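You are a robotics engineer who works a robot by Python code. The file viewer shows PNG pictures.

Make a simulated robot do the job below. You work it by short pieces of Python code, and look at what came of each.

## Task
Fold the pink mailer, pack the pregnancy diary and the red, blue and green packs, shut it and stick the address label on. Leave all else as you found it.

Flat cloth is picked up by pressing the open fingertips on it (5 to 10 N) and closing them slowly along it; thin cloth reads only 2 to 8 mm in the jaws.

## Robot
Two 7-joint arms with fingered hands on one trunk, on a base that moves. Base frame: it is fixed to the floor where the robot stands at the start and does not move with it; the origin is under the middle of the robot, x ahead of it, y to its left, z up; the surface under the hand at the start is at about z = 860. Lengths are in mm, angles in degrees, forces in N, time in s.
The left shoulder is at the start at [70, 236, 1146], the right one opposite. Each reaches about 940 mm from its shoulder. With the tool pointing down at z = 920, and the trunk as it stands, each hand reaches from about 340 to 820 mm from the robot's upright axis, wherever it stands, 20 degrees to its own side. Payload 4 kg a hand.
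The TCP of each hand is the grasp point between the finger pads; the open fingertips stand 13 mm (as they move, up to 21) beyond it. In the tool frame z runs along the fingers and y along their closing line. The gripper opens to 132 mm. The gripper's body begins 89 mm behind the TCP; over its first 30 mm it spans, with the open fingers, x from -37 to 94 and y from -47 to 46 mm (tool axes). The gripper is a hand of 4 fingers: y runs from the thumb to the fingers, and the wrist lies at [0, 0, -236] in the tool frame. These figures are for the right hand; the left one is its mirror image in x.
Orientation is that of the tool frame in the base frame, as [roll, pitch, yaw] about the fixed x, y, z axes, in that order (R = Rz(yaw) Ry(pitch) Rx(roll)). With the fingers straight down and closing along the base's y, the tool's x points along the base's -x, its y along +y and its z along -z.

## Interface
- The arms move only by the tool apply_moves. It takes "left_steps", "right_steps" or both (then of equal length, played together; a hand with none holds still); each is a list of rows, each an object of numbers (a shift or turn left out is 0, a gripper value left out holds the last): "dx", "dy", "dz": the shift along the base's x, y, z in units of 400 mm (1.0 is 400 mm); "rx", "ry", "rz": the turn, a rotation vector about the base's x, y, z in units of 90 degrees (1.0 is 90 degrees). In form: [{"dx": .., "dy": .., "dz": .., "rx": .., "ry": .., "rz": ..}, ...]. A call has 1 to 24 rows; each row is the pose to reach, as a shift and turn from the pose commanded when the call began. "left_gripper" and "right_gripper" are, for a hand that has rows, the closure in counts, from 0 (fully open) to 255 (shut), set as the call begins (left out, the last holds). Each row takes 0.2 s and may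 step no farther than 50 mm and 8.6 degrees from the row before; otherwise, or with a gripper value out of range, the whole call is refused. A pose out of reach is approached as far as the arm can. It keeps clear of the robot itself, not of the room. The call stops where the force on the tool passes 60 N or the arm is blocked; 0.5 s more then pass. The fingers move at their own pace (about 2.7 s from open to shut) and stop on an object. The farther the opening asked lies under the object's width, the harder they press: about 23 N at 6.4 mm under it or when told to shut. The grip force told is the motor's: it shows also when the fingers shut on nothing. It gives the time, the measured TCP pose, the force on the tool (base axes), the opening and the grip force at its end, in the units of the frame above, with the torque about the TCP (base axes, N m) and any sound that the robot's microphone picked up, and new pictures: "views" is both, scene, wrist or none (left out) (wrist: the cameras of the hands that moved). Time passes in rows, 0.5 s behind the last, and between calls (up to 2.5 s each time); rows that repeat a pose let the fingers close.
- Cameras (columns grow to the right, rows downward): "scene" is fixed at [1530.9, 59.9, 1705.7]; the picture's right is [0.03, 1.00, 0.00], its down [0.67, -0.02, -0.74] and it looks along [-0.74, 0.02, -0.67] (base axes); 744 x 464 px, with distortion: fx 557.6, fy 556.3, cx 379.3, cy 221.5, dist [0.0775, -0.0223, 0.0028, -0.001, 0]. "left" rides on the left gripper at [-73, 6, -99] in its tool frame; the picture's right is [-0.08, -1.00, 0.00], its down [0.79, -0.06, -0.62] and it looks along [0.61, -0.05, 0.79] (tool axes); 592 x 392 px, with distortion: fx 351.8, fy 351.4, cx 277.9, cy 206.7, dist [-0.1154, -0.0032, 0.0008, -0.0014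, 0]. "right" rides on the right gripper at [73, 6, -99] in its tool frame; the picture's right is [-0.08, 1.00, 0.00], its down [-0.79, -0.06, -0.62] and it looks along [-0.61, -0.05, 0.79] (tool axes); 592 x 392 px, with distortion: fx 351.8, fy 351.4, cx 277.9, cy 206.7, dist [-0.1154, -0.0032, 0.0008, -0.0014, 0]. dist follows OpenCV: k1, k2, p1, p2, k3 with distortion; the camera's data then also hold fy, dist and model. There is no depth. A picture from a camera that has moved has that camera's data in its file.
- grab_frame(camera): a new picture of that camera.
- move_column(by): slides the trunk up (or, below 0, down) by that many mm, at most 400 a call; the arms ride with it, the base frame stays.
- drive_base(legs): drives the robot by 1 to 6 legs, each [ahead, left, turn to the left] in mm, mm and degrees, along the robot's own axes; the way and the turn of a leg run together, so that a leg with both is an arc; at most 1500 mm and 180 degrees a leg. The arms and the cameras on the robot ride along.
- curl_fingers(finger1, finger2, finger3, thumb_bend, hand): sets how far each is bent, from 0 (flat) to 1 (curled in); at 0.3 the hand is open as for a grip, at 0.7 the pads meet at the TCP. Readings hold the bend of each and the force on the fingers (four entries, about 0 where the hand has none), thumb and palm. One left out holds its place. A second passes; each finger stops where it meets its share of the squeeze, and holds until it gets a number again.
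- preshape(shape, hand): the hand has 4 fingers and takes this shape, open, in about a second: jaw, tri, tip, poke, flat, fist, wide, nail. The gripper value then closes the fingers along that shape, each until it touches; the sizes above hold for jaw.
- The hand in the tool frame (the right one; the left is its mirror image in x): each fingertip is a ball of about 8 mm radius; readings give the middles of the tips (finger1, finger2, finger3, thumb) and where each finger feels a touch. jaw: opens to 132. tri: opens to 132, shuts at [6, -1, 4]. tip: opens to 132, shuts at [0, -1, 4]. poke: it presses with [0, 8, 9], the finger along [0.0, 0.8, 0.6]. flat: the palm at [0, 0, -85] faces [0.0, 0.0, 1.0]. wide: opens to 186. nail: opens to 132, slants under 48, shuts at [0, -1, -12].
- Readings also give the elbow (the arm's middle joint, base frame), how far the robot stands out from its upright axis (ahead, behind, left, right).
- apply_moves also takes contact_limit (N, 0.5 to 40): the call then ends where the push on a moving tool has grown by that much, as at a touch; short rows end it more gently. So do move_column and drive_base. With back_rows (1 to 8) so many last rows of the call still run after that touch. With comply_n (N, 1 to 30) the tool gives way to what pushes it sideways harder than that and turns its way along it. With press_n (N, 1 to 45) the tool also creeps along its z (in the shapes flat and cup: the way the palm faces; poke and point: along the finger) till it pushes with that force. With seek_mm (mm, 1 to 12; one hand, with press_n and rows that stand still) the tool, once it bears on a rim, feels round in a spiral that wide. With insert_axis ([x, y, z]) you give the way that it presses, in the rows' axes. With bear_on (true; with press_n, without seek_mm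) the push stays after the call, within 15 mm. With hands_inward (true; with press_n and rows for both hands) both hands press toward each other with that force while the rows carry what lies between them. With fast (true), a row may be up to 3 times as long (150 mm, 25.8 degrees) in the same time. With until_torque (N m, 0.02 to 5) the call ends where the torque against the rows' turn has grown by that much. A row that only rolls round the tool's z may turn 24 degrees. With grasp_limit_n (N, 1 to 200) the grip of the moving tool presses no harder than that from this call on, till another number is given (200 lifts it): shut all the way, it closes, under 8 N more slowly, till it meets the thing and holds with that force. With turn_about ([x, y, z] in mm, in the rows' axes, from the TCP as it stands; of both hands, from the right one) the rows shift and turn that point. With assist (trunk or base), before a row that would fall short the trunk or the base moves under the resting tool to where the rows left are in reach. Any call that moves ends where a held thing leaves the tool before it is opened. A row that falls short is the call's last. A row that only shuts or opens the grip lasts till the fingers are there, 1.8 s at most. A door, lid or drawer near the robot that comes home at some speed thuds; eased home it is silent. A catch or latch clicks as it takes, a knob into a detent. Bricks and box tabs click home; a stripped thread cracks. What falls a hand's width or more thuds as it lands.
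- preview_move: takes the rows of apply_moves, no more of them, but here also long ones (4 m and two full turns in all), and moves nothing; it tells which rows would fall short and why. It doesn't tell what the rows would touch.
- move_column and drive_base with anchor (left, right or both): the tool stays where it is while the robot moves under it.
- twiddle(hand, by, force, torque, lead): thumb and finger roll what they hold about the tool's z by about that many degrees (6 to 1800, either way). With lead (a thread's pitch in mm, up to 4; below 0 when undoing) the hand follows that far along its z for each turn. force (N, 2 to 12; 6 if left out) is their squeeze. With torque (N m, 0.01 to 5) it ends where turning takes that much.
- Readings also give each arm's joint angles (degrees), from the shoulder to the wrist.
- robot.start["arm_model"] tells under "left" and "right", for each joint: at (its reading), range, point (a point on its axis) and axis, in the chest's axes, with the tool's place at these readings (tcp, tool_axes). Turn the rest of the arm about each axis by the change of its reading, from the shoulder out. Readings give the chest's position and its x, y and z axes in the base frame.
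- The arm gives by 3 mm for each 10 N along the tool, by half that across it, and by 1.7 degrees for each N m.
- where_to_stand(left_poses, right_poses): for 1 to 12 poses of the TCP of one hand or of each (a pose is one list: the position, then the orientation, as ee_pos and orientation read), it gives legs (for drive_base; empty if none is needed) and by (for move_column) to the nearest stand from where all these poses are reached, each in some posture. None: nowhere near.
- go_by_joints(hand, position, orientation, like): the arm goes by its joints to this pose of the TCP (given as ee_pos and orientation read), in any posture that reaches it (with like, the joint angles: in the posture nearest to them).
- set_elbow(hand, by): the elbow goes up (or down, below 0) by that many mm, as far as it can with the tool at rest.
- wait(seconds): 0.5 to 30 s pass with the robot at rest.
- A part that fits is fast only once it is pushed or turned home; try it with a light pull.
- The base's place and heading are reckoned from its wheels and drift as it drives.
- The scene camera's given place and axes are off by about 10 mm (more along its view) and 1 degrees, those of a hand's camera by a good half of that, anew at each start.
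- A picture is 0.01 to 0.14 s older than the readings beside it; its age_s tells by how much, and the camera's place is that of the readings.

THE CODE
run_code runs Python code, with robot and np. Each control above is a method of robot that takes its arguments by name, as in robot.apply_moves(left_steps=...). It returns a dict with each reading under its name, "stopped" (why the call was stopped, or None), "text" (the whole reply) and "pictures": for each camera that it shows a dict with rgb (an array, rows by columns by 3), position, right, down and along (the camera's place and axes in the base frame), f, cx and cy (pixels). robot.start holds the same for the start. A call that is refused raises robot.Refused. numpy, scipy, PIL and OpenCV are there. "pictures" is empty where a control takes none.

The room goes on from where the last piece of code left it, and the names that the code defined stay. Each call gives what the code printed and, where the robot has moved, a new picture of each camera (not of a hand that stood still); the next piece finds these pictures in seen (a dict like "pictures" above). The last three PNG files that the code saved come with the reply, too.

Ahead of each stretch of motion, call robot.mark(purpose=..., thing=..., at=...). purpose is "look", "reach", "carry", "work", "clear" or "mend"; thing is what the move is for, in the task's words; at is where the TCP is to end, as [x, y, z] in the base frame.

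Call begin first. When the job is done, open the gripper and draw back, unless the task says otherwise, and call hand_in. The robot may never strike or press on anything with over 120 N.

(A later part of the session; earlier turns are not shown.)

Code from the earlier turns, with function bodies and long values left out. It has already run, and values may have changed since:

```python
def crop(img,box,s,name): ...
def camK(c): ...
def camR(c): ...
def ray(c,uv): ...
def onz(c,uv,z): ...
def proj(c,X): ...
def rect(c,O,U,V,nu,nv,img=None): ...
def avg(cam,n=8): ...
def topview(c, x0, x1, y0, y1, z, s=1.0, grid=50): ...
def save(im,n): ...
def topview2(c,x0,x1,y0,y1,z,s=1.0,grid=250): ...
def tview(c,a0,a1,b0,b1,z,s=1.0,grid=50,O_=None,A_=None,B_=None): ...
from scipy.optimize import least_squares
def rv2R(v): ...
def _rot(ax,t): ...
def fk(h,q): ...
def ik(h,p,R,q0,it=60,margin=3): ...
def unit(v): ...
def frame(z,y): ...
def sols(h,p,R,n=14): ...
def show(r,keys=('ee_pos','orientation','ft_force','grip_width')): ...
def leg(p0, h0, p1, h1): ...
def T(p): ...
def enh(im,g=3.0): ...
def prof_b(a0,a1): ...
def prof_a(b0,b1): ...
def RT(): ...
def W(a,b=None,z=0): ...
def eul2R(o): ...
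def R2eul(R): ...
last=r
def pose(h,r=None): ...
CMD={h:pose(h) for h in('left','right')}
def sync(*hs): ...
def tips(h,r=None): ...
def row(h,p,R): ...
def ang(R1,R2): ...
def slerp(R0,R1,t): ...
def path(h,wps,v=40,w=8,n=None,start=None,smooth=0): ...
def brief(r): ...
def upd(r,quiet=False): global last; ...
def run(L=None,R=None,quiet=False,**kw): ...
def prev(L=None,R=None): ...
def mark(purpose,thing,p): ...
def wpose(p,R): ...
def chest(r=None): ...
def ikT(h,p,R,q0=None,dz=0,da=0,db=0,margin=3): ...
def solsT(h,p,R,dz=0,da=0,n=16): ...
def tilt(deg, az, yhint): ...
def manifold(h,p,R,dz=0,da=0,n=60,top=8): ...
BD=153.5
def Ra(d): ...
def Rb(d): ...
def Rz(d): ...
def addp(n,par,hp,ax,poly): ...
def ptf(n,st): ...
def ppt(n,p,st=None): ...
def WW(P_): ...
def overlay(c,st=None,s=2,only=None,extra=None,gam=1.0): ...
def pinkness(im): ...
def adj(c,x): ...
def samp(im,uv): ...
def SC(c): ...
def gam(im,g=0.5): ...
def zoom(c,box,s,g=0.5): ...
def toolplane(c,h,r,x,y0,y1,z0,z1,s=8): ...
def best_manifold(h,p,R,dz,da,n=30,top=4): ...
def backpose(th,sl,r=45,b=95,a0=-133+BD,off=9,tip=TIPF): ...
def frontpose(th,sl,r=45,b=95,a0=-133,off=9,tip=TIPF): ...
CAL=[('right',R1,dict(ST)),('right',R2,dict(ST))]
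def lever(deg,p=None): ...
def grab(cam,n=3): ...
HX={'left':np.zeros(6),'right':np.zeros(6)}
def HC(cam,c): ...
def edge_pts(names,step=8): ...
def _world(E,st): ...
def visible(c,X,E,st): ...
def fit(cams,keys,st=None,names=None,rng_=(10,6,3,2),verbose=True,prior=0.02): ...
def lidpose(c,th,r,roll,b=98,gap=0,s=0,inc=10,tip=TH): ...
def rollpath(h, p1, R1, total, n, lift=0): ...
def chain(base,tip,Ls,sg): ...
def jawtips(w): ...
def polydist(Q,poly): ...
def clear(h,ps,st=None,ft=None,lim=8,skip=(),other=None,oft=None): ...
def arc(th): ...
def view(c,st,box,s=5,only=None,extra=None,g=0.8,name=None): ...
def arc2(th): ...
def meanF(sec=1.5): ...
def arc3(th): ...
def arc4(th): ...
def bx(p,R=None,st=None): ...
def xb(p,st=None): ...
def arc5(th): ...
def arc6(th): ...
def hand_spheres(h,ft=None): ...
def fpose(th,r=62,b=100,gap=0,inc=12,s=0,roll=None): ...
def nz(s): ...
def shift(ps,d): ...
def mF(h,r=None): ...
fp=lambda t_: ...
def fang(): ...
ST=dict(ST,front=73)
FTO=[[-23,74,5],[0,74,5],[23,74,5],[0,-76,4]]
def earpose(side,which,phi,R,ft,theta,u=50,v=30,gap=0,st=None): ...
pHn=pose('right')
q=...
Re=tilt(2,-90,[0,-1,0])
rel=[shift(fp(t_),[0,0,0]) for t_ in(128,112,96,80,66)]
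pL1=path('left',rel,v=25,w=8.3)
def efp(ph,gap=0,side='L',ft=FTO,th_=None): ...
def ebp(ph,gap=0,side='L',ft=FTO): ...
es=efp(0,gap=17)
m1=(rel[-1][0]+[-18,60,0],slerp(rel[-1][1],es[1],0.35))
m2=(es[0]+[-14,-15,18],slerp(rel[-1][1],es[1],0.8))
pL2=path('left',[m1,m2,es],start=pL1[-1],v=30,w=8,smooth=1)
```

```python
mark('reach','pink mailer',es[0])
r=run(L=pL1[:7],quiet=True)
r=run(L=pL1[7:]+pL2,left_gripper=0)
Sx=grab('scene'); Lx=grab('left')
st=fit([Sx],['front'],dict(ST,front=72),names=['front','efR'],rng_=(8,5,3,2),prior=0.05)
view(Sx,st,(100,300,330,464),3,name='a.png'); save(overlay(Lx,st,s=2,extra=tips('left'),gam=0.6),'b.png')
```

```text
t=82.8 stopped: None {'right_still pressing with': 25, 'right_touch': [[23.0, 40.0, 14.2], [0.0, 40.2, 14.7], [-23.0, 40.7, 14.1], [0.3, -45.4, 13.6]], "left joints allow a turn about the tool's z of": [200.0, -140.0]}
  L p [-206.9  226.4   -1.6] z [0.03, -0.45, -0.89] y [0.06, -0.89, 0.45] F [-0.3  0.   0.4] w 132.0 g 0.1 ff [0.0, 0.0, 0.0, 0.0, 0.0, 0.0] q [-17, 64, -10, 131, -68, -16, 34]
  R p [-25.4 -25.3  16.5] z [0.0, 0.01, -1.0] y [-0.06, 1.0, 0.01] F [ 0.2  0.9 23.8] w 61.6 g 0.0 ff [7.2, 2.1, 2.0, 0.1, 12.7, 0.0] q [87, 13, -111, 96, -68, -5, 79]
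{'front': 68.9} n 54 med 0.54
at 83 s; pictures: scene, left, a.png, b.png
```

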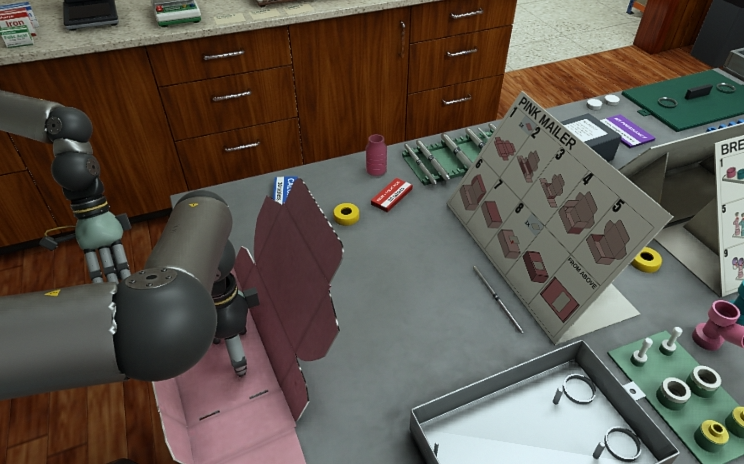

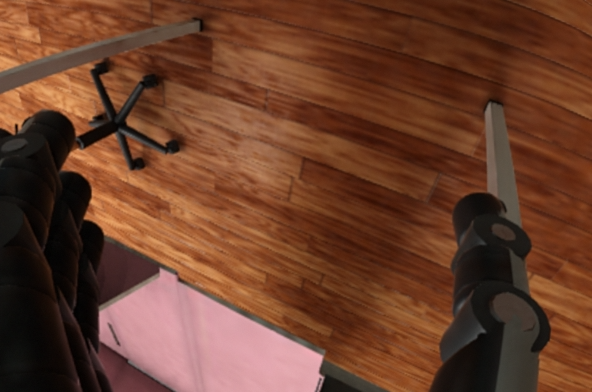

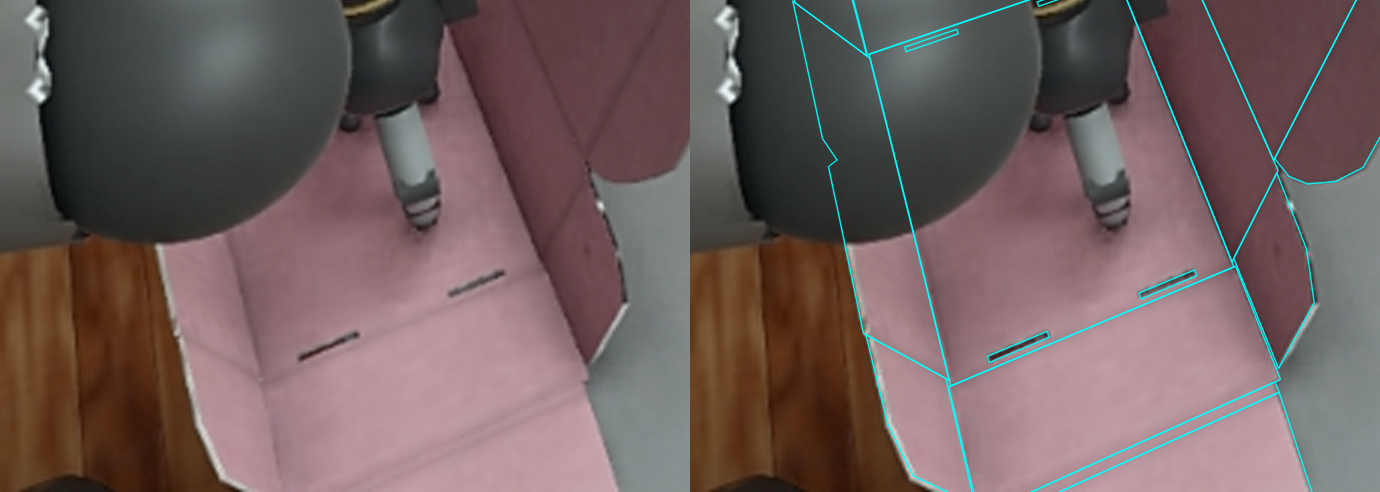

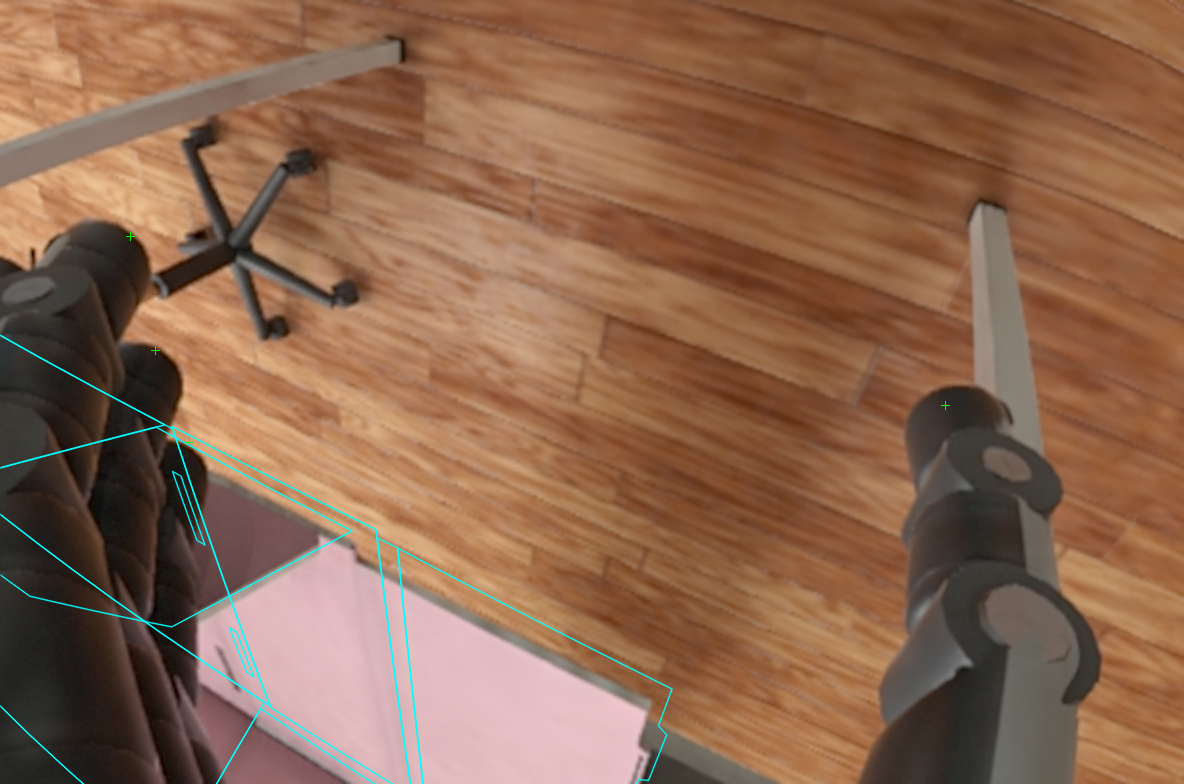

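```python
ST=dict(st); CAL.append(('left',Lx,dict(ST)))
def efp(ph,gap=0,side='L',ft=FTO):
    s=1 if side=='L' else -1
    tl=np.interp(ph,[0,30,80,150],[27,22,4,2]); R=tilt(tl,-90*s,[0,-s,0])
    return earpose(side,'f',ph,R,ft,np.interp(ph,[0,40,100,150],[69,75,73,64]),v=np.interp(ph,[0,40],[36,33]),gap=gap,u=52)
pL=path('left',[efp(p_) for p_ in np.linspace(0,146,15)],v=14,w=6)
print(len(pL))
mark('work','pink mailer',pL[-1][0])
r=run(L=pL+[pL[-1]]*2); print(mF('left'),xb(tips('left')))
Lx=grab('left'); s2=dict(ST,efL=138,front=66)
save(overlay(Lx,s2,s=2,extra=tips('left'),gam=0.6),'b.png')
```

```text
14
t=86.6 stopped: None {'left_mean force': [-0.82, 0.01, 0.11], 'left_touch': [[-28.5, 83.1, 10.1], None, None, None], 'right_mean force': [-1.83, -1.63, 24.45], 'right_still pressing with': 25, 'right_touch': [[24.0, 38.2, 13.7], [0.4, 42.0, 14.6], [-22.3, 41.6, 13.6], [0.9, -46.3, 14.0]], "left joints allow a turn about the tool's z of": [260.0, -80.0]}
  L p [-101.   150.2   50.1] z [0.0, -0.04, -1.0] y [0.07, -1.0, 0.04] F [ 0.9  1.6 -0.2] w 132.0 g 0.0 ff [0.7, 0.1, 0.1, 0.0, 0.0, 0.0] q [86, 39, -106, 124, -74, -12, 87]
  R p [-27.  -22.5  17.4] z [0.0, 0.01, -1.0] y [-0.06, 1.0, 0.01] F [-1.   2.9 24.3] w 63.5 g 0.1 ff [4.7, 3.9, 3.7, 0.0, 11.9, 0.0] q [87, 13, -111, 97, -68, -5, 80]
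[0.3 0.8 0.1] [[ 19.8  77.9  48.4]
 [ 42.7  79.7  48.9]
 [ 65.9  80.3  47.9]
 [ 43.  230.2  43.4]]
at 87 s; pictures: scene, left, b.png
```

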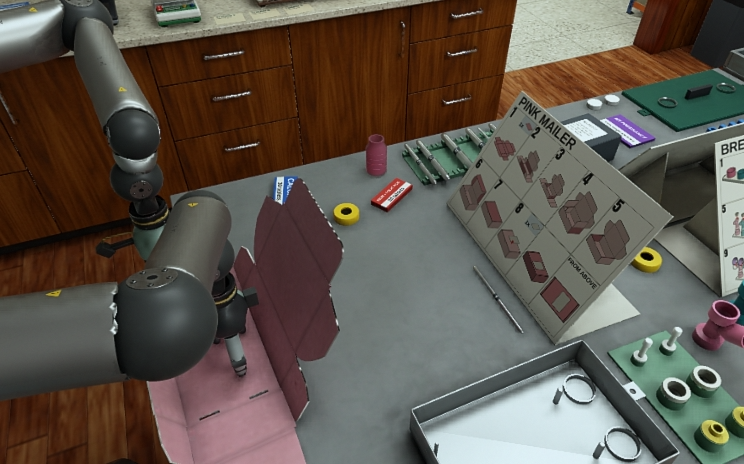

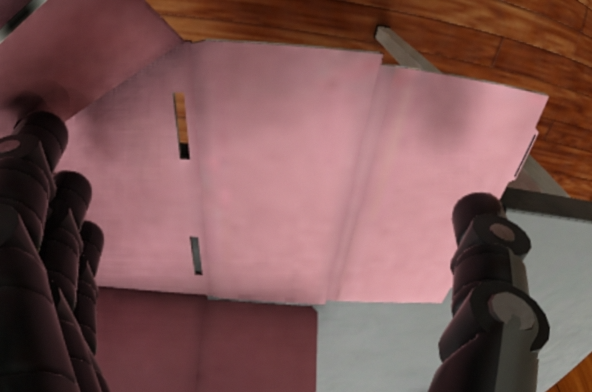

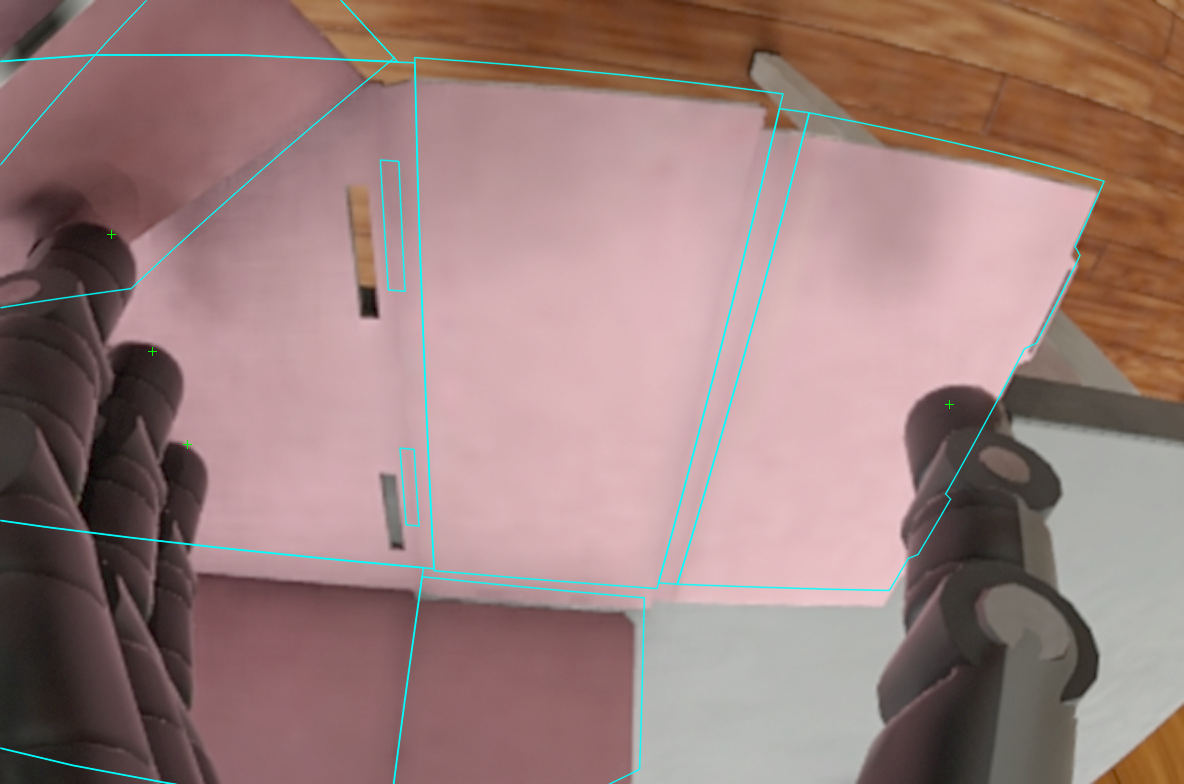

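```python
CAL.append(('left',Lx,dict(ST)))
Sx=grab('scene'); stc=fit([Sx],['a','b','yaw'],ST,names=['base','s1R','s2R','outR','back','lid','tuck','dfR','dfL','ebR'],rng_=(4,3,2),prior=0.05)
c2=Lx; c1_=CAL[-2][1]
obsL=[(c2,(347,187),(20.5,112.5)),(c2,(367,186),(20.5,116.5)),(c2,(360,318),(52,112.5)),(c2,(378,317),(52,116.5)),(c2,(381,474),(102,112.5)),(c2,(396,474),(102,116.5)),(c2,(391,549),(133.5,112.5)),(c2,(404,548),(133.5,116.5)),
      (c2,(765,107),(-1,194.3)),(c2,(1098,193),(5.5,273)),(c2,(886,606),(148,273)),(c2,(654,608),(154.5,194.3)),(c1_,(650,703),(5.5,273)),(c1_,(355,549),(-1,194.3))]
sil=[(3,(905,435)),(3,(915,403)),(3,(935,390)),(3,(960,386)),(3,(985,392)),(0,(133,262)),(0,(125,238)),(0,(105,224)),(0,(88,222)),(1,(183,382)),(1,(175,357)),(1,(160,345)),(1,(143,343)),(2,(207,482)),(2,(203,460)),(2,(190,446))]
pT,RT_=pose('left'); tipw=WW(pT+np.array([[-22.8,74.2,5.0],[0.3,74.2,5.0],[23.1,73.9,4.6],[0.0,-76.1,3.7]])@RT_.T)
def HCx(c,x): Rc=camR(c); return adj(c,np.r_[Rc.T@x[:3],Rc.T@x[3:6]])
def res(x):
    out=[]; s2=dict(stc,a=stc['a']+x[6],b=stc['b']+x[7],z=2.5+x[8])
    for c,uv,p in obsL: out+=list(proj(HCx(c,x),WW(ppt('base',[[p[0],p[1],1.0]],s2)))[0]-(np.array(uv)+0.5)/2+0.5)
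    cc=HCx(c2,x)
    for i,uv in sil:
        d=ray(cc,(np.array(uv)+0.5)/2-0.5)[0]; w=tipw[i]-cc['position']; out.append((np.linalg.norm(w-d*(w@d))-(x[10] if i==3 else x[9]))*1.5)
    return np.r_[out,x[:3]/6,x[3:6]/12,x[6:9]/np.array([2,2,1]),(x[9]-8.5)/0.5,(x[10]-9.5)/0.5]
sol=least_squares(res,np.r_[np.zeros(9),8.5,9.5],loss='soft_l1'); print(sol.x,np.round(sol.fun,1))
```

```text
{'a': -133.3, 'b': -5.8, 'yaw': 3.4} n 460 med 0.23
[  4.1  -5.9   3.8  -3.9 -13.1  16.   -0.4  -3.3  -0.2   8.1   8.3] [ 0.1 -0.8 -0.5  0.2  0.7 -1.2  0.1 -0.2 -0.2 -0.9 -0.5 -0.3 -0.2 -0.7 -0.2  0.3 -2.3  1.4  1.3 -0.2 -0.5  0.8 -3.4  0.   2.3  7.8  0.7  3.6  0.3 -0.6 -1.3
 -0.9  0.5 -2.8 -0.8  0.1  0.3  0.4  1.3  1.3  0.2 -1.5 -0.9 -0.3  0.7 -1.   0.6 -0.3 -1.1  1.3 -0.2 -1.6 -0.2 -0.7 -2.4]
at 87 s; pictures: none, as the robot has not moved
```

```python
HX['left']=sol.x[:6].copy(); ST=dict(ST,a=-133.5,b=-7.0,yaw=3.5)
Rv=tilt(1,-90,[0,-1,0]); bs=ebp(0,gap=16)
wp=[bx([62,185,50],Rv),bx([85,215,50],Rv),bx([135,275,46],Rv),bx([170,290,44],Rv),bx([215,284,40],Rv),bs]
pL1=path('left',wp,v=32,w=6,smooth=1)
for i,p_ in enumerate(pL1): print(i,xb(p_[0]).round(),clear('left',p_,dict(ST,efL=72),lim=7,other=pHn))
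pL2=path('left',[ebp(p_) for p_ in np.linspace(0,146,15)],start=pL1[-1],v=14,w=6)
for ph in(0,30,60,90,120,146): print(ph,clear('left',ebp(ph),dict(ST,efL=72,ebL=ph,back=np.interp(ph,[0,40,100,150],[64,71,68,60])),lim=8,other=pHn))
print(len(pL1),len(pL2)); prev(L=pL1+pL2[::2])
```

```text
0 [ 59. 180.  50.] 
1 [ 78. 205.  50.] efL/f1:-2.9 efL/f1.tip:-0.2
2 [ 97. 229.  49.] 
3 [117. 253.  47.] 
4 [139. 273.  46.] ebL/f3.tip:4.2
5 [166. 285.  44.] 
6 [193. 283.  41.] 
7 [210. 269.  35.] ebL/f1:0.4
8 [215. 243.  27.] ebL/f1:0.0
0 ebL/f1:-9.4 ebL/f1.tip:-0.4 ebL/f2:7.4
30 ebL/f1:-7.3 ebL/f1.tip:-1.3
60 ebL/f1:-2.6 ebL/f1.tip:-1.9 ebL/f2:7.6
90 ebL/f1.tip:-1.9 ebL/f2.tip:-0.3 ebL/f2:0.1 ebL/f3.tip:0.3 ebL/f1:0.4 ebL/f3:1.1
120 ebL/f3.tip:0.4 ebL/f3:3.0
146 ebL/f3.tip:0.4 ebL/f3:4.4
9 13
every row is in reach
left fingertips at the last pose, as now bent (base frame): [[848.0, -216.0, 907.0], [836.0, -196.0, 907.0], [827.0, -175.0, 907.0], [700.0, -258.0, 906.0]]
at 87 s; pictures: scene
```

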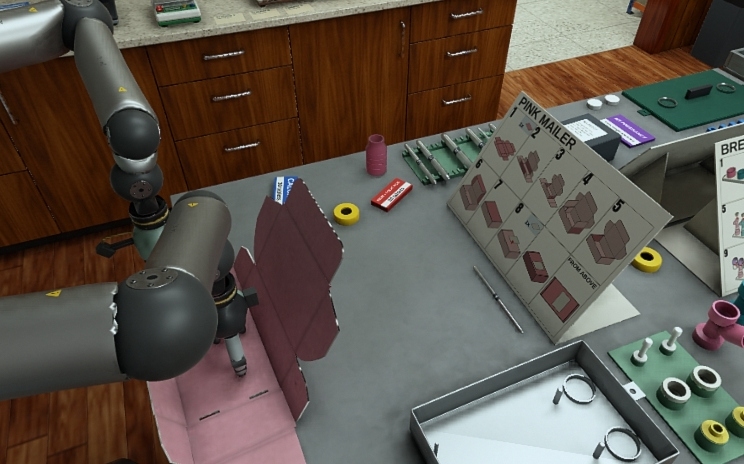

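```python
bs=ebp(0,gap=22); bs=shift(bs,[0,0,4])
wp=[bx([66,182,50],Rv),bx([92,212,50],Rv),bx([132,282,46],Rv),bx([170,294,44],Rv),bx([226,288,38],Rv),bs]
pL1=path('left',wp,v=30,w=6,smooth=1)
print([clear('left',p_,dict(ST,efL=72),lim=4) for p_ in pL1])
pL2=path('left',[ebp(p_) for p_ in np.linspace(0,146,15)],start=pL1[-1],v=14,w=6)
mark('reach','pink mailer',bs[0]); r=run(L=pL1,quiet=True); assert not r['stopped']
Lx=grab('left',2); save(overlay(Lx,dict(ST,efL=70),s=2,extra=tips('left'),gam=0.6),'a.png')
mark('work','pink mailer',pL2[-1][0]); r=run(L=pL2+[pL2[-1]]*2); print(mF('left'),xb(tips('left')))
Lx=grab('left'); save(overlay(Lx,dict(ST,efL=70,ebL=138,back=60),s=2,extra=tips('left'),gam=0.6),'b.png')
```

```text
['', 'efL/f1:2.5', 'efL/f1.tip:2.5', '', '', '', '', '', '', '', '']
t=92.9 stopped: None {'left_mean force': [-0.5, -0.48, 0.36], 'left_touch': [None, None, [28.2, 83.1, 10.8], None], 'right_mean force': [-0.9, -0.93, 25.22], 'right_still pressing with': 25, 'right_touch': [[23.7, 41.2, 15.4], [1.2, 38.7, 14.5], [-22.3, 42.3, 14.4], [0.7, -46.0, 13.2]], "left joints allow a turn about the tool's z of": [260.0, -90.0]}
  L p [-27.5 153.   51.4] z [-0.0, -0.02, -1.0] y [0.06, -1.0, 0.02] F [-0.8  0.4  1.4] w 131.9 g 0.0 ff [0.0, 0.0, 0.7, 0.0, 0.0, 0.0] q [89, 35, -107, 110, -72, -7, 77]
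  R p [-25.1 -24.6  17.2] z [0.0, 0.01, -1.0] y [-0.06, 1.0, 0.01] F [-1.1  0.7 24.5] w 63.0 g 0.0 ff [5.3, 2.0, 7.0, 0.0, 11.1, 0.1] q [87, 13, -111, 97, -68, -5, 79]
[-0.3  0.6  0.4] [[ 91.6  77.9  47.1]
 [114.8  78.7  48.7]
 [138.3  78.1  49.4]
 [116.2 229.3  46.1]]
at 93 s; pictures: scene, left, a.png, b.png
```

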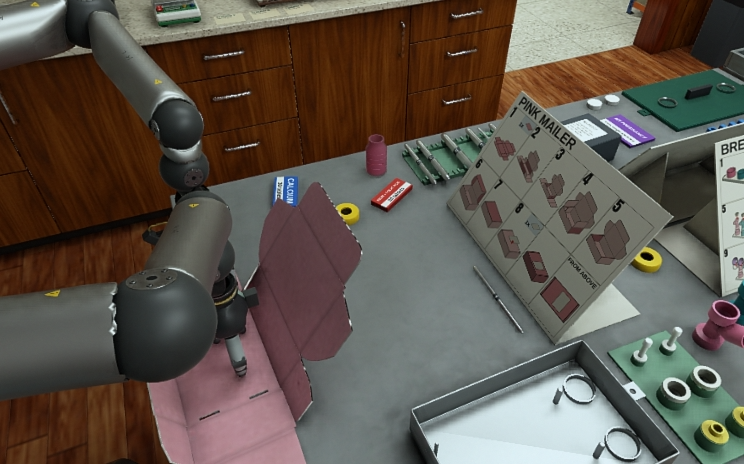

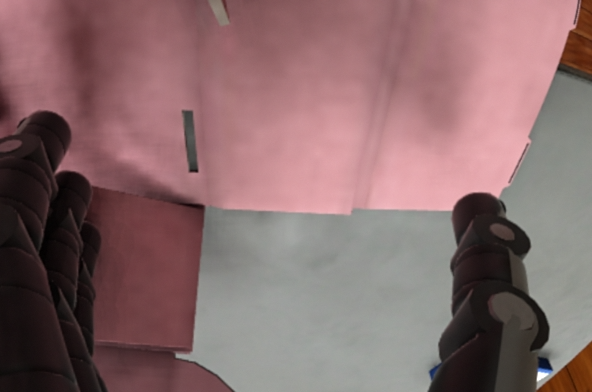

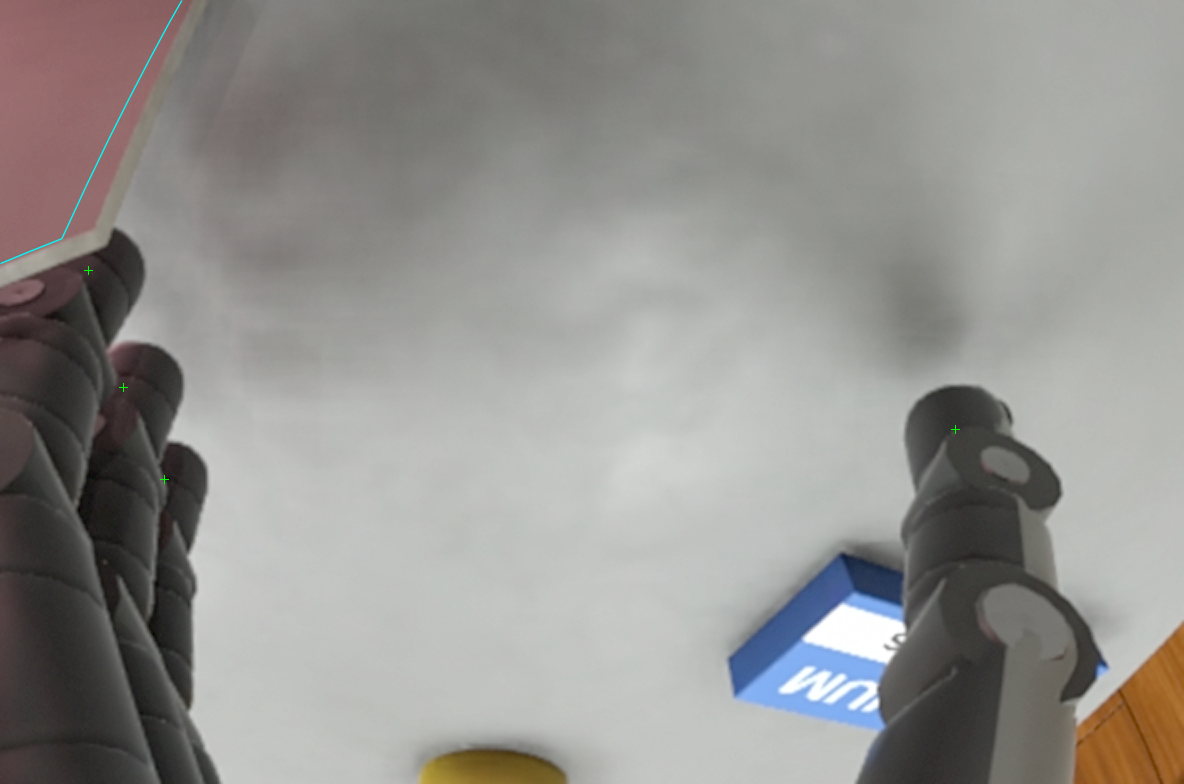

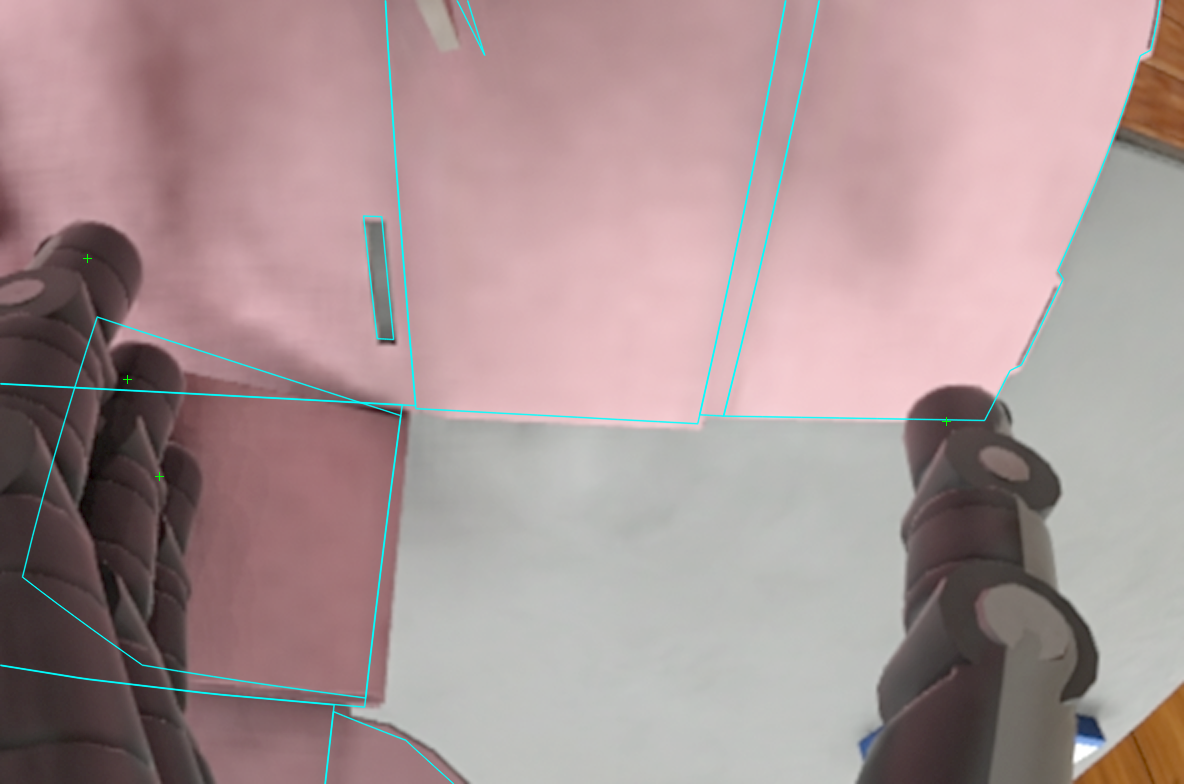

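```python
ST=dict(ST,efL=74,ebL=77,back=63)
def sidepose(side,th,R,r=134,a=24,gap=0,tip=(0,74,5),st=None):
    s=1 if side=='L' else -1; t=np.radians(th)
    er=np.array([0,s*np.cos(t),np.sin(t)]); nout=np.array([0,s*np.sin(t),-np.cos(t)])
    p=np.array([a,120.5*s,2.5])+er*r+nout*(9.7+gap); return bx(p-R@np.array(tip,float),R,st)
Rs=tilt(48,-90,[0,-1,0])
s0=sidepose('L',0,Rs,r=172,gap=18); s1=sidepose('L',0,Rs,r=138,gap=18)
wp=[bx([95,190,52],Rv),bx([78,235,60],slerp(Rv,Rs,0.12)),bx([50,300,62],slerp(Rv,Rs,0.4)),bx([24,345,20],slerp(Rv,Rs,0.75)),s0,s1]
pL1=path('left',wp,v=32,w=7,smooth=1)
for i,p_ in enumerate(pL1): print(i,xb(p_[0]).round(),clear('left',p_,lim=9,other=pHn))
sp=lambda t_: sidepose('L',t_,Rs,r=np.interp(t_,[0,40,100],[138,134,122]),a=np.interp(t_,[30,100],[24,45]))
pL2=[sp(t_) for t_ in np.linspace(-8,101,13)[1:]]
for t_ in(0,20,45,70,101): print(t_,clear('left',sp(t_),dict(ST,outL=t_,efL=max(74,t_),ebL=max(77,t_)),lim=9,other=pHn))
prev(L=pL1+pL2[::2]+[pL2[-1]])
```

```text
0 [101. 181.  53.] ebL/f3:6.3
1 [ 88. 209.  56.] ebL/f3:-8.1 ebL/f3.tip:-7.4 efL/f1.tip:0.1 ebL/f2.tip:2.0 efL/f1:2.1 ebL/f2:5.9
2 [ 77. 237.  59.] 
3 [ 65. 265.  61.] 
4 [ 53. 291.  58.] 
5 [ 42. 313.  48.] 
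6 [ 32. 331.  31.] 
7 [ 26. 342.   9.] 
8 [ 24. 345. -19.] 
9 [ 24. 345. -49.] inL/f2.tip:3.9 inL/f3.tip:4.0 inL/f1.tip:5.6
10 [ 24. 335. -70.] table/box:6.2
11 [ 24. 312. -77.] table/box:-0.4 inL/f3:2.1 inL/f2:3.1 inL/f1:8.9
0 inL/f3:-8.1 inL/f2:-7.7 inL/f1:-5.2 inL/f3.tip:-1.6 inL/f2.tip:-0.8 inL/f1.tip:0.6
20 inL/f3:-8.4 inL/f2:-7.3 inL/f1:-2.0 inL/f3.tip:-1.3 inL/f2.tip:-0.6 inL/f1.tip:0.2
45 inL/f1.tip:-1.2 inL/f3.tip:-0.7 inL/f2.tip:-0.3 inL/f3:-0.2 inL/f2:0.5 inL/f1:1.3
70 inL/f1.tip:-1.4 inL/f3.tip:0.1 inL/f2.tip:0.2 inL/f3:4.5 inL/f1:4.7 inL/f2:4.8
101 inL/f1.tip:-1.3 inL/f2.tip:0.7 inL/f3.tip:1.0 inL/f1:7.5 inL/f2:8.7 inL/f3:8.9
every row is in reach
left fingertips at the last pose, as now bent (base frame): [[851.0, -291.0, 983.0], [840.0, -270.0, 983.0], [832.0, -249.0, 983.0], [748.0, -312.0, 872.0]]
at 93 s; pictures: scene
```

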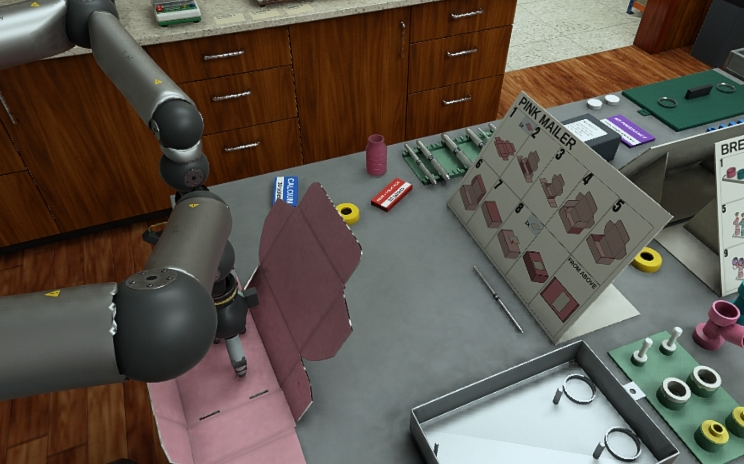

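```python
Rs=tilt(45,-90,[0,-1,0])
s0=sidepose('L',0,Rs,r=178,gap=18,a=12); s1=sidepose('L',0,Rs,r=139,gap=20,a=12)
wp=[bx([108,195,52],Rv),bx([100,245,58],slerp(Rv,Rs,0.1)),bx([52,310,62],slerp(Rv,Rs,0.4)),bx([14,352,20],slerp(Rv,Rs,0.75)),shift(s0,[0,0,0]),s1]
pL1=path('left',wp,v=32,w=7,smooth=1)
cl=[clear('left',p_,lim=6,other=pHn) for p_ in pL1]; print(cl)
assert not any('table' in c for c in cl)
sp=lambda t_: sidepose('L',t_,Rs,r=np.interp(t_,[0,40,100],[139,134,122]),a=np.interp(t_,[15,100],[12,48]))
pL2=[sp(t_) for t_ in np.linspace(-8,101,13)[1:]]
mark('reach','pink mailer',s1[0]); r=run(L=pL1,quiet=True); assert not r['stopped']
Lx=grab('left',2); save(overlay(Lx,ST,s=2,extra=tips('left'),gam=0.6),'a.png'); print(xb(tips('left')),r.get('left_touch'))
assert xb(tips('left'))[:3,2].max()<-15
mark('work','pink mailer',pL2[-1][0]); r=run(L=pL2+[pL2[-1]]*2); print(mF('left'),xb(tips('left')))
Lx=grab('left'); s2=dict(ST,outL=100,efL=100,ebL=100); save(overlay(Lx,s2,s=2,extra=tips('left'),gam=0.6),'b.png')
```

```text
['ebL/f3:1.0 ebL/f2:4.8', 'ebL/f2.tip:-1.3 ebL/f2:-1.1 ebL/f3:1.9 ebL/f3.tip:2.9', '', '', '', '', '', '', '', '', '', 'inL/f3:2.6 inL/f2:5.3']
[[ -11.5  258.1  -28.8]
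 [  11.7  260.   -28.2]
 [  35.1  259.7  -30.1]
 [  12.5  366.8 -134.3]] None
t=99.1 stopped: None {'left_mean force': [2.97, -10.39, 2.17], 'left_touch': [[-19.0, 82.6, 10.4], [-5.3, 80.0, 11.4], None, None], 'right_mean force': [-4.03, 6.87, 24.95], 'right_still pressing with': 25, 'right_touch': [[24.1, 41.7, 13.7], [2.3, 36.5, 14.1], [-20.8, 42.2, 15.0], [3.2, -46.2, 13.0]], "left joints allow a turn about the tool's z of": [220.0, -120.0]}
  L p [-99.9 156.4  73.3] z [0.03, -0.71, -0.7] y [0.01, -0.7, 0.71] F [-11.1   0.7   2.5] w 131.7 g 0.1 ff [10.8, 1.7, 0.0, 0.1, 0.0, 0.0] q [79, 72, -111, 122, -31, 12, 45]
  R p [-23.1 -23.1  16. ] z [0.01, 0.01, -1.0] y [-0.05, 1.0, 0.01] F [ 8.2  1.8 24.5] w 63.2 g 0.0 ff [10.5, 2.5, 2.6, 0.1, 8.8, 0.0] q [87, 13, -111, 96, -68, -5, 79]
[-10.8   1.    2.2] [[ 17.7 104.7 122.6]
 [ 42.  106.5 121.8]
 [ 64.4 105.  121.7]
 [ 45.9 211.8  16.4]]
at 99 s; pictures: scene, right, left, a.png, b.png
```

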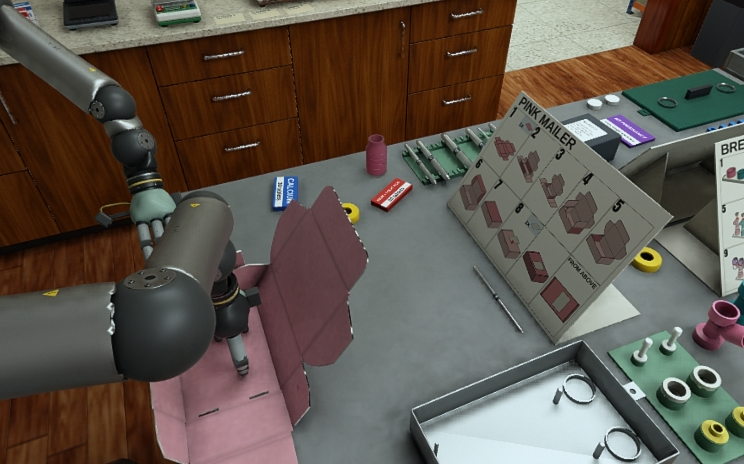

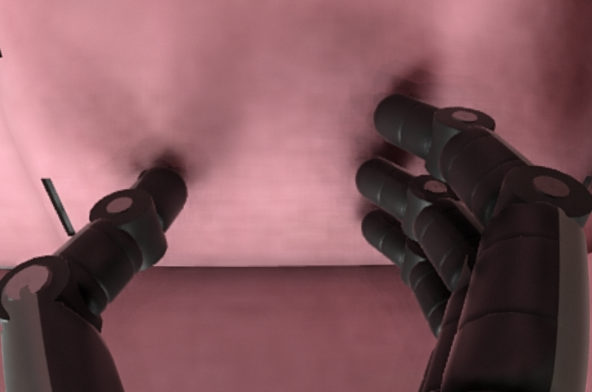

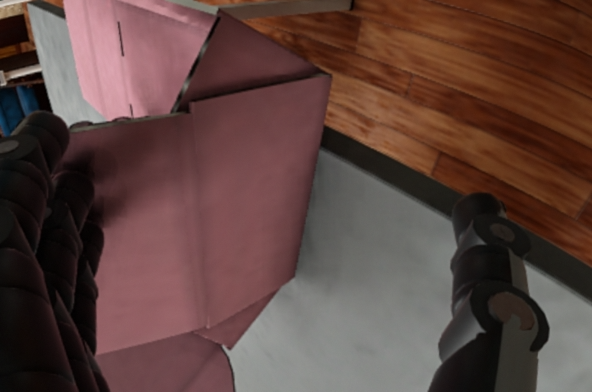

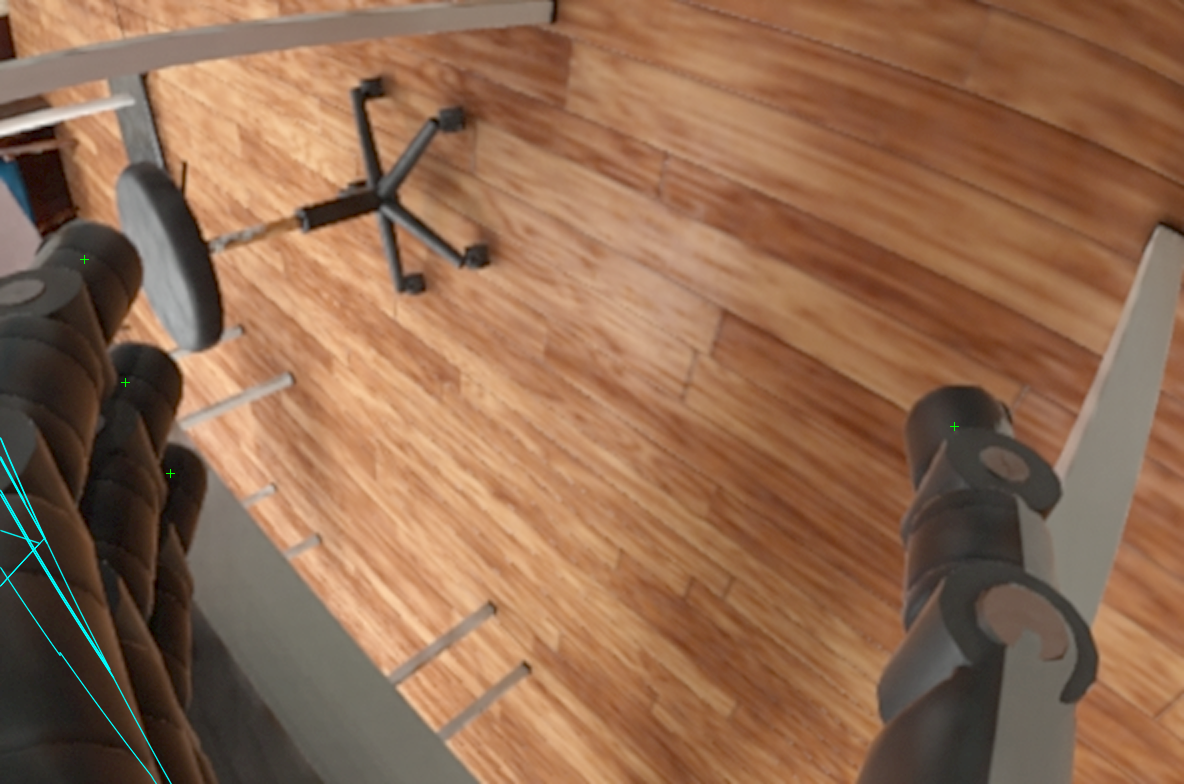

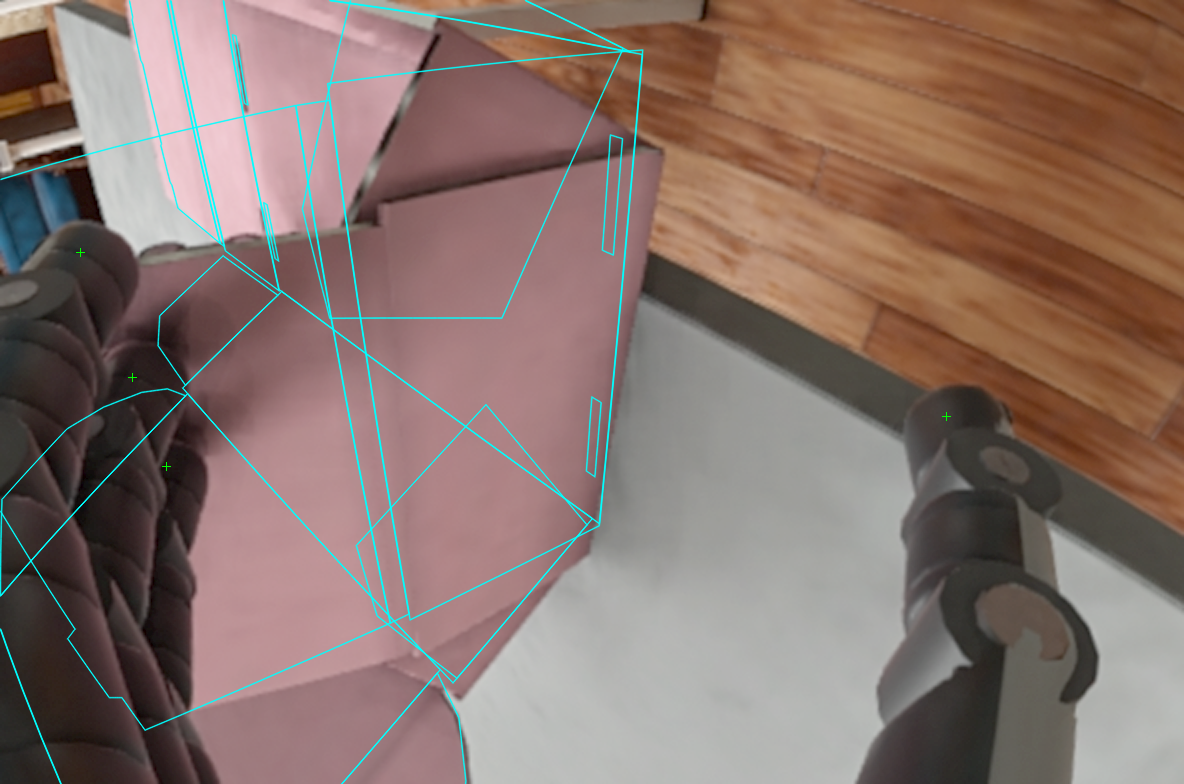

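```python
Sx=grab('scene')
best=None
for yw in(-4,-2,0,2):
    s_=fit([Sx],['a','b','yaw','back','front'],dict(ST,a=-122,b=0,yaw=yw,outL=100,efL=100,ebL=100,back=60),names=['s1R','s2R','outR','back','lid','tuck','dfR','dfL','ebR','front','efR'],rng_=(10,6,3,2),prior=0.02)
st=s_
st2=fit([Lx],['a','b','yaw','outL'],dict(st,a=-122,b=0,yaw=-2),names=['outL','topL','inL'],rng_=(20,12,6,3),prior=0.05)
view(Sx,st,(130,170,390,464),3,name='a.png'); save(overlay(Lx,st2,s=2,extra=tips('left'),gam=0.6),'b.png')
```

```text
{'a': -124.4, 'b': 2.4, 'yaw': -1.2, 'back': 56.0, 'front': 62.9} n 455 med 0.23
{'a': -124.4, 'b': 2.4, 'yaw': -1.2, 'back': 56.0, 'front': 62.8} n 454 med 0.23
{'a': -124.4, 'b': 2.4, 'yaw': -1.2, 'back': 56.0, 'front': 62.9} n 455 med 0.24
{'a': -124.4, 'b': 2.4, 'yaw': -1.2, 'back': 56.0, 'front': 62.9} n 454 med 0.23
{'a': -121.2, 'b': 2.9, 'yaw': -1.4, 'outL': 101.4} n 42 med 0.22
at 99 s; pictures: a.png, b.png
```

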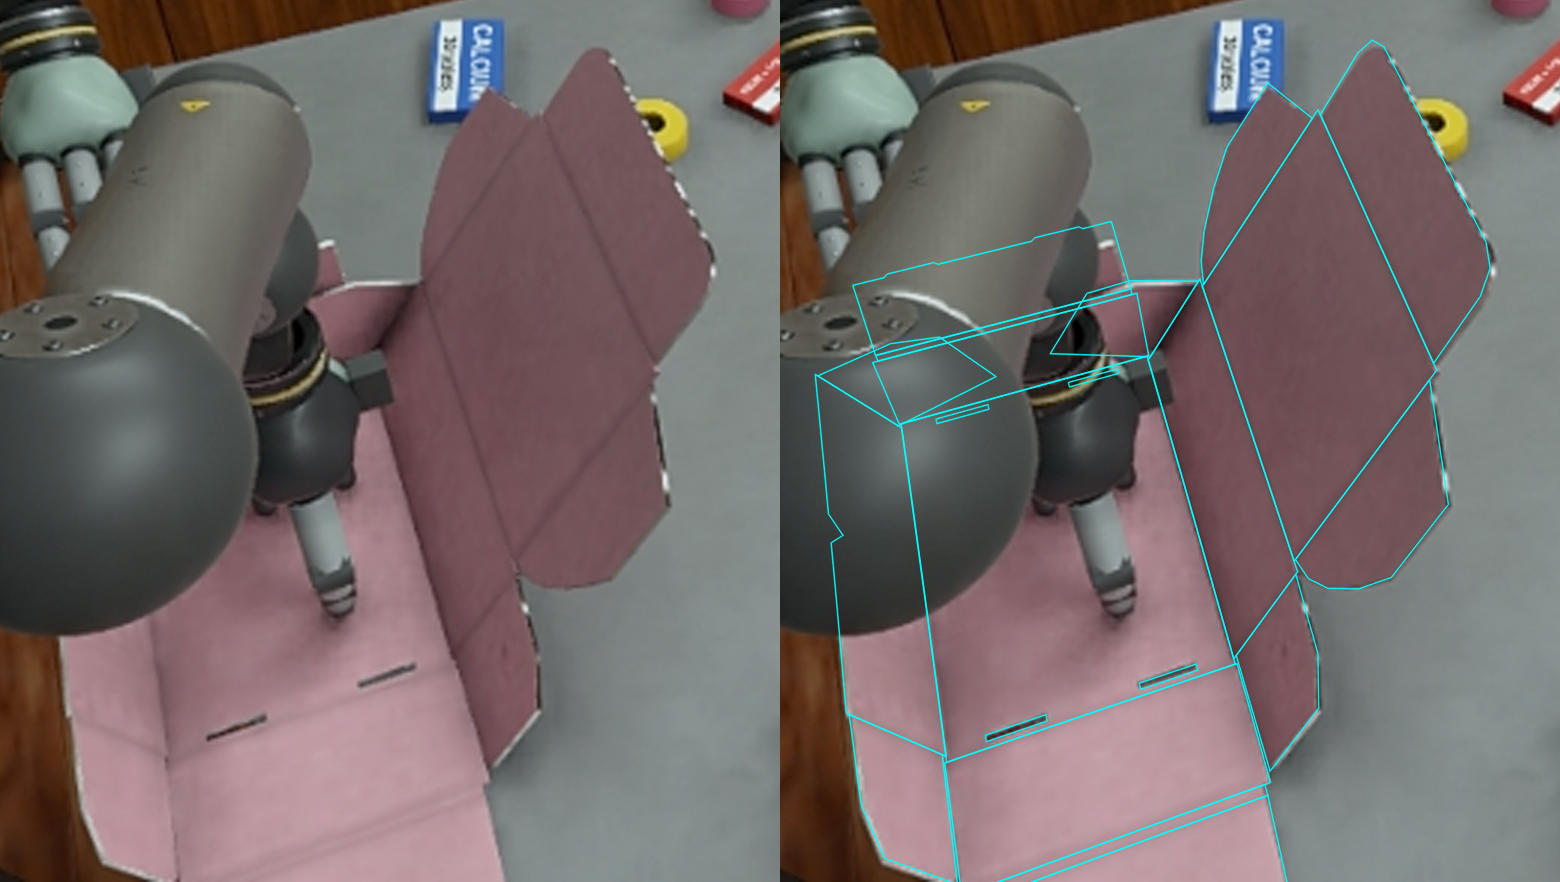

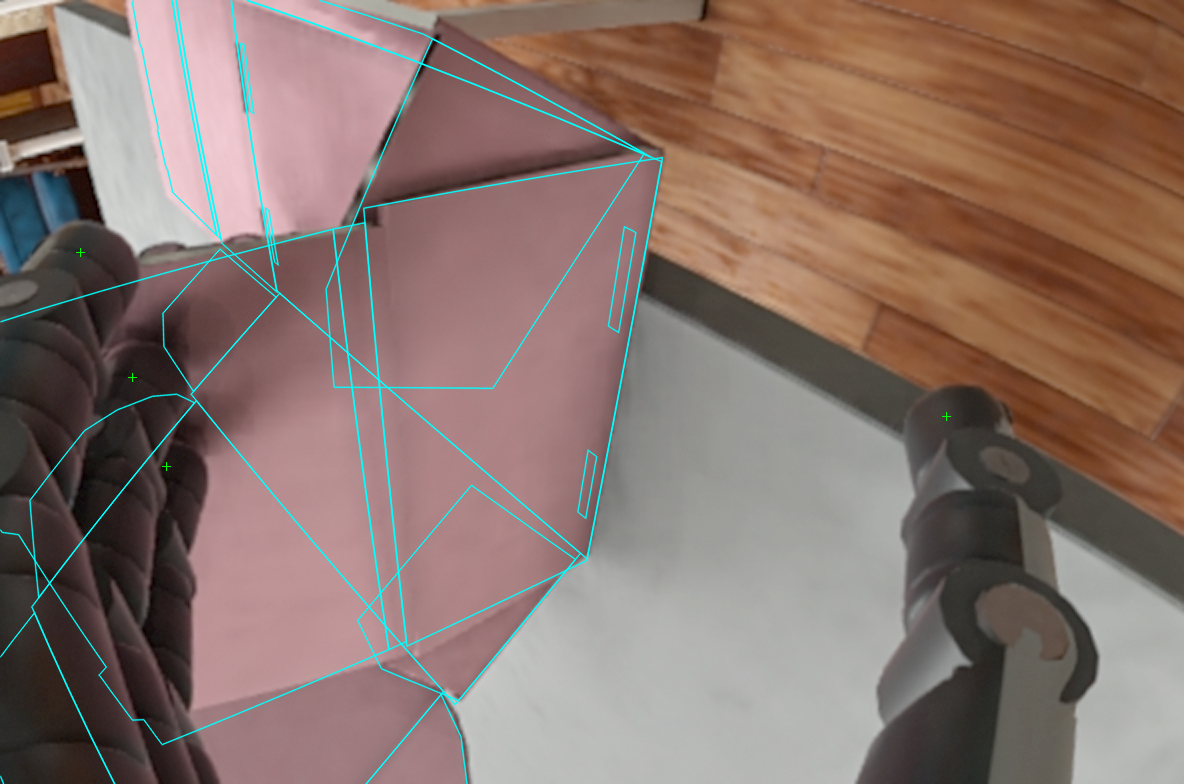

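```python
ST=dict(st,a=-123.5,b=2.5,yaw=-1.3,back=62,front=68); print(xb(tips('left')))
Rs_b=Rz(-ST['yaw'])@CMD['left'][1]
sp2=lambda t_: sidepose('L',t_,Rs_b,r=np.interp(t_,[40,100],[130,122]),a=14)
pL=[sp2(t_) for t_ in (98,90,80,70,60,50,42)]
mark('mend','pink mailer',pL[-1][0]); r=run(L=pL); print(r.get('left_touch'),xb(tips('left')))
Sx=grab('scene'); Lx=grab('left')
st=fit([Sx],['a','b','yaw','back','front'],dict(ST,outL=50,efL=74,ebL=77),names=['s1R','s2R','outR','back','lid','tuck','dfR','dfL','ebR','front','efR'],rng_=(10,6,3,2),prior=0.02)
st2=fit([Lx],['outL'],st,names=['outL','topL','inL'],rng_=(30,20,12,6,3),prior=0.01)
view(Sx,st2,(130,170,390,464),3,name='a.png'); save(overlay(Lx,st2,s=2,extra=tips('left'),gam=0.6),'b.png')
```

```text
[[ -0.9  96.1 122.6]
 [ 23.1  99.9 121.8]
 [ 45.6 100.2 121.7]
 [ 18.2 205.1  16.4]]
t=101.0 stopped: None {'right_still pressing with': 25, 'right_touch': [[24.0, 40.6, 14.4], [2.0, 40.9, 14.5], [-20.8, 39.3, 14.0], [2.0, -46.8, 14.0]], "left joints allow a turn about the tool's z of": [200.0, -140.0]}
  L p [-107.3  282.3   31.8] z [0.04, -0.71, -0.7] y [0.04, -0.7, 0.71] F [ 0.7 -0.1  0.2] w 131.9 g 0.0 ff [0.1, 0.0, 0.1, 0.1, 0.0, 0.0] q [74, 82, -111, 110, -34, 26, 30]
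  R p [-22.2 -22.4  17.3] z [0.0, 0.01, -1.0] y [-0.06, 1.0, 0.01] F [ 5.2  3.9 24.8] w 63.6 g 0.0 ff [8.5, 2.3, 2.3, 0.1, 11.4, 0.1] q [87, 13, -111, 96, -68, -5, 79]
None [[ -8.9 222.6  80.4]
 [ 14.2 224.7  80.6]
 [ 37.1 226.5  79.8]
 [  6.1 330.9 -24.9]]
{'a': -124.6, 'b': 2.2, 'yaw': -1.2, 'back': 56.0, 'front': 63.3} n 461 med 0.23
{'outL': 46.2} n 59 med 0.25
at 101 s; pictures: scene, left, a.png, b.png
```

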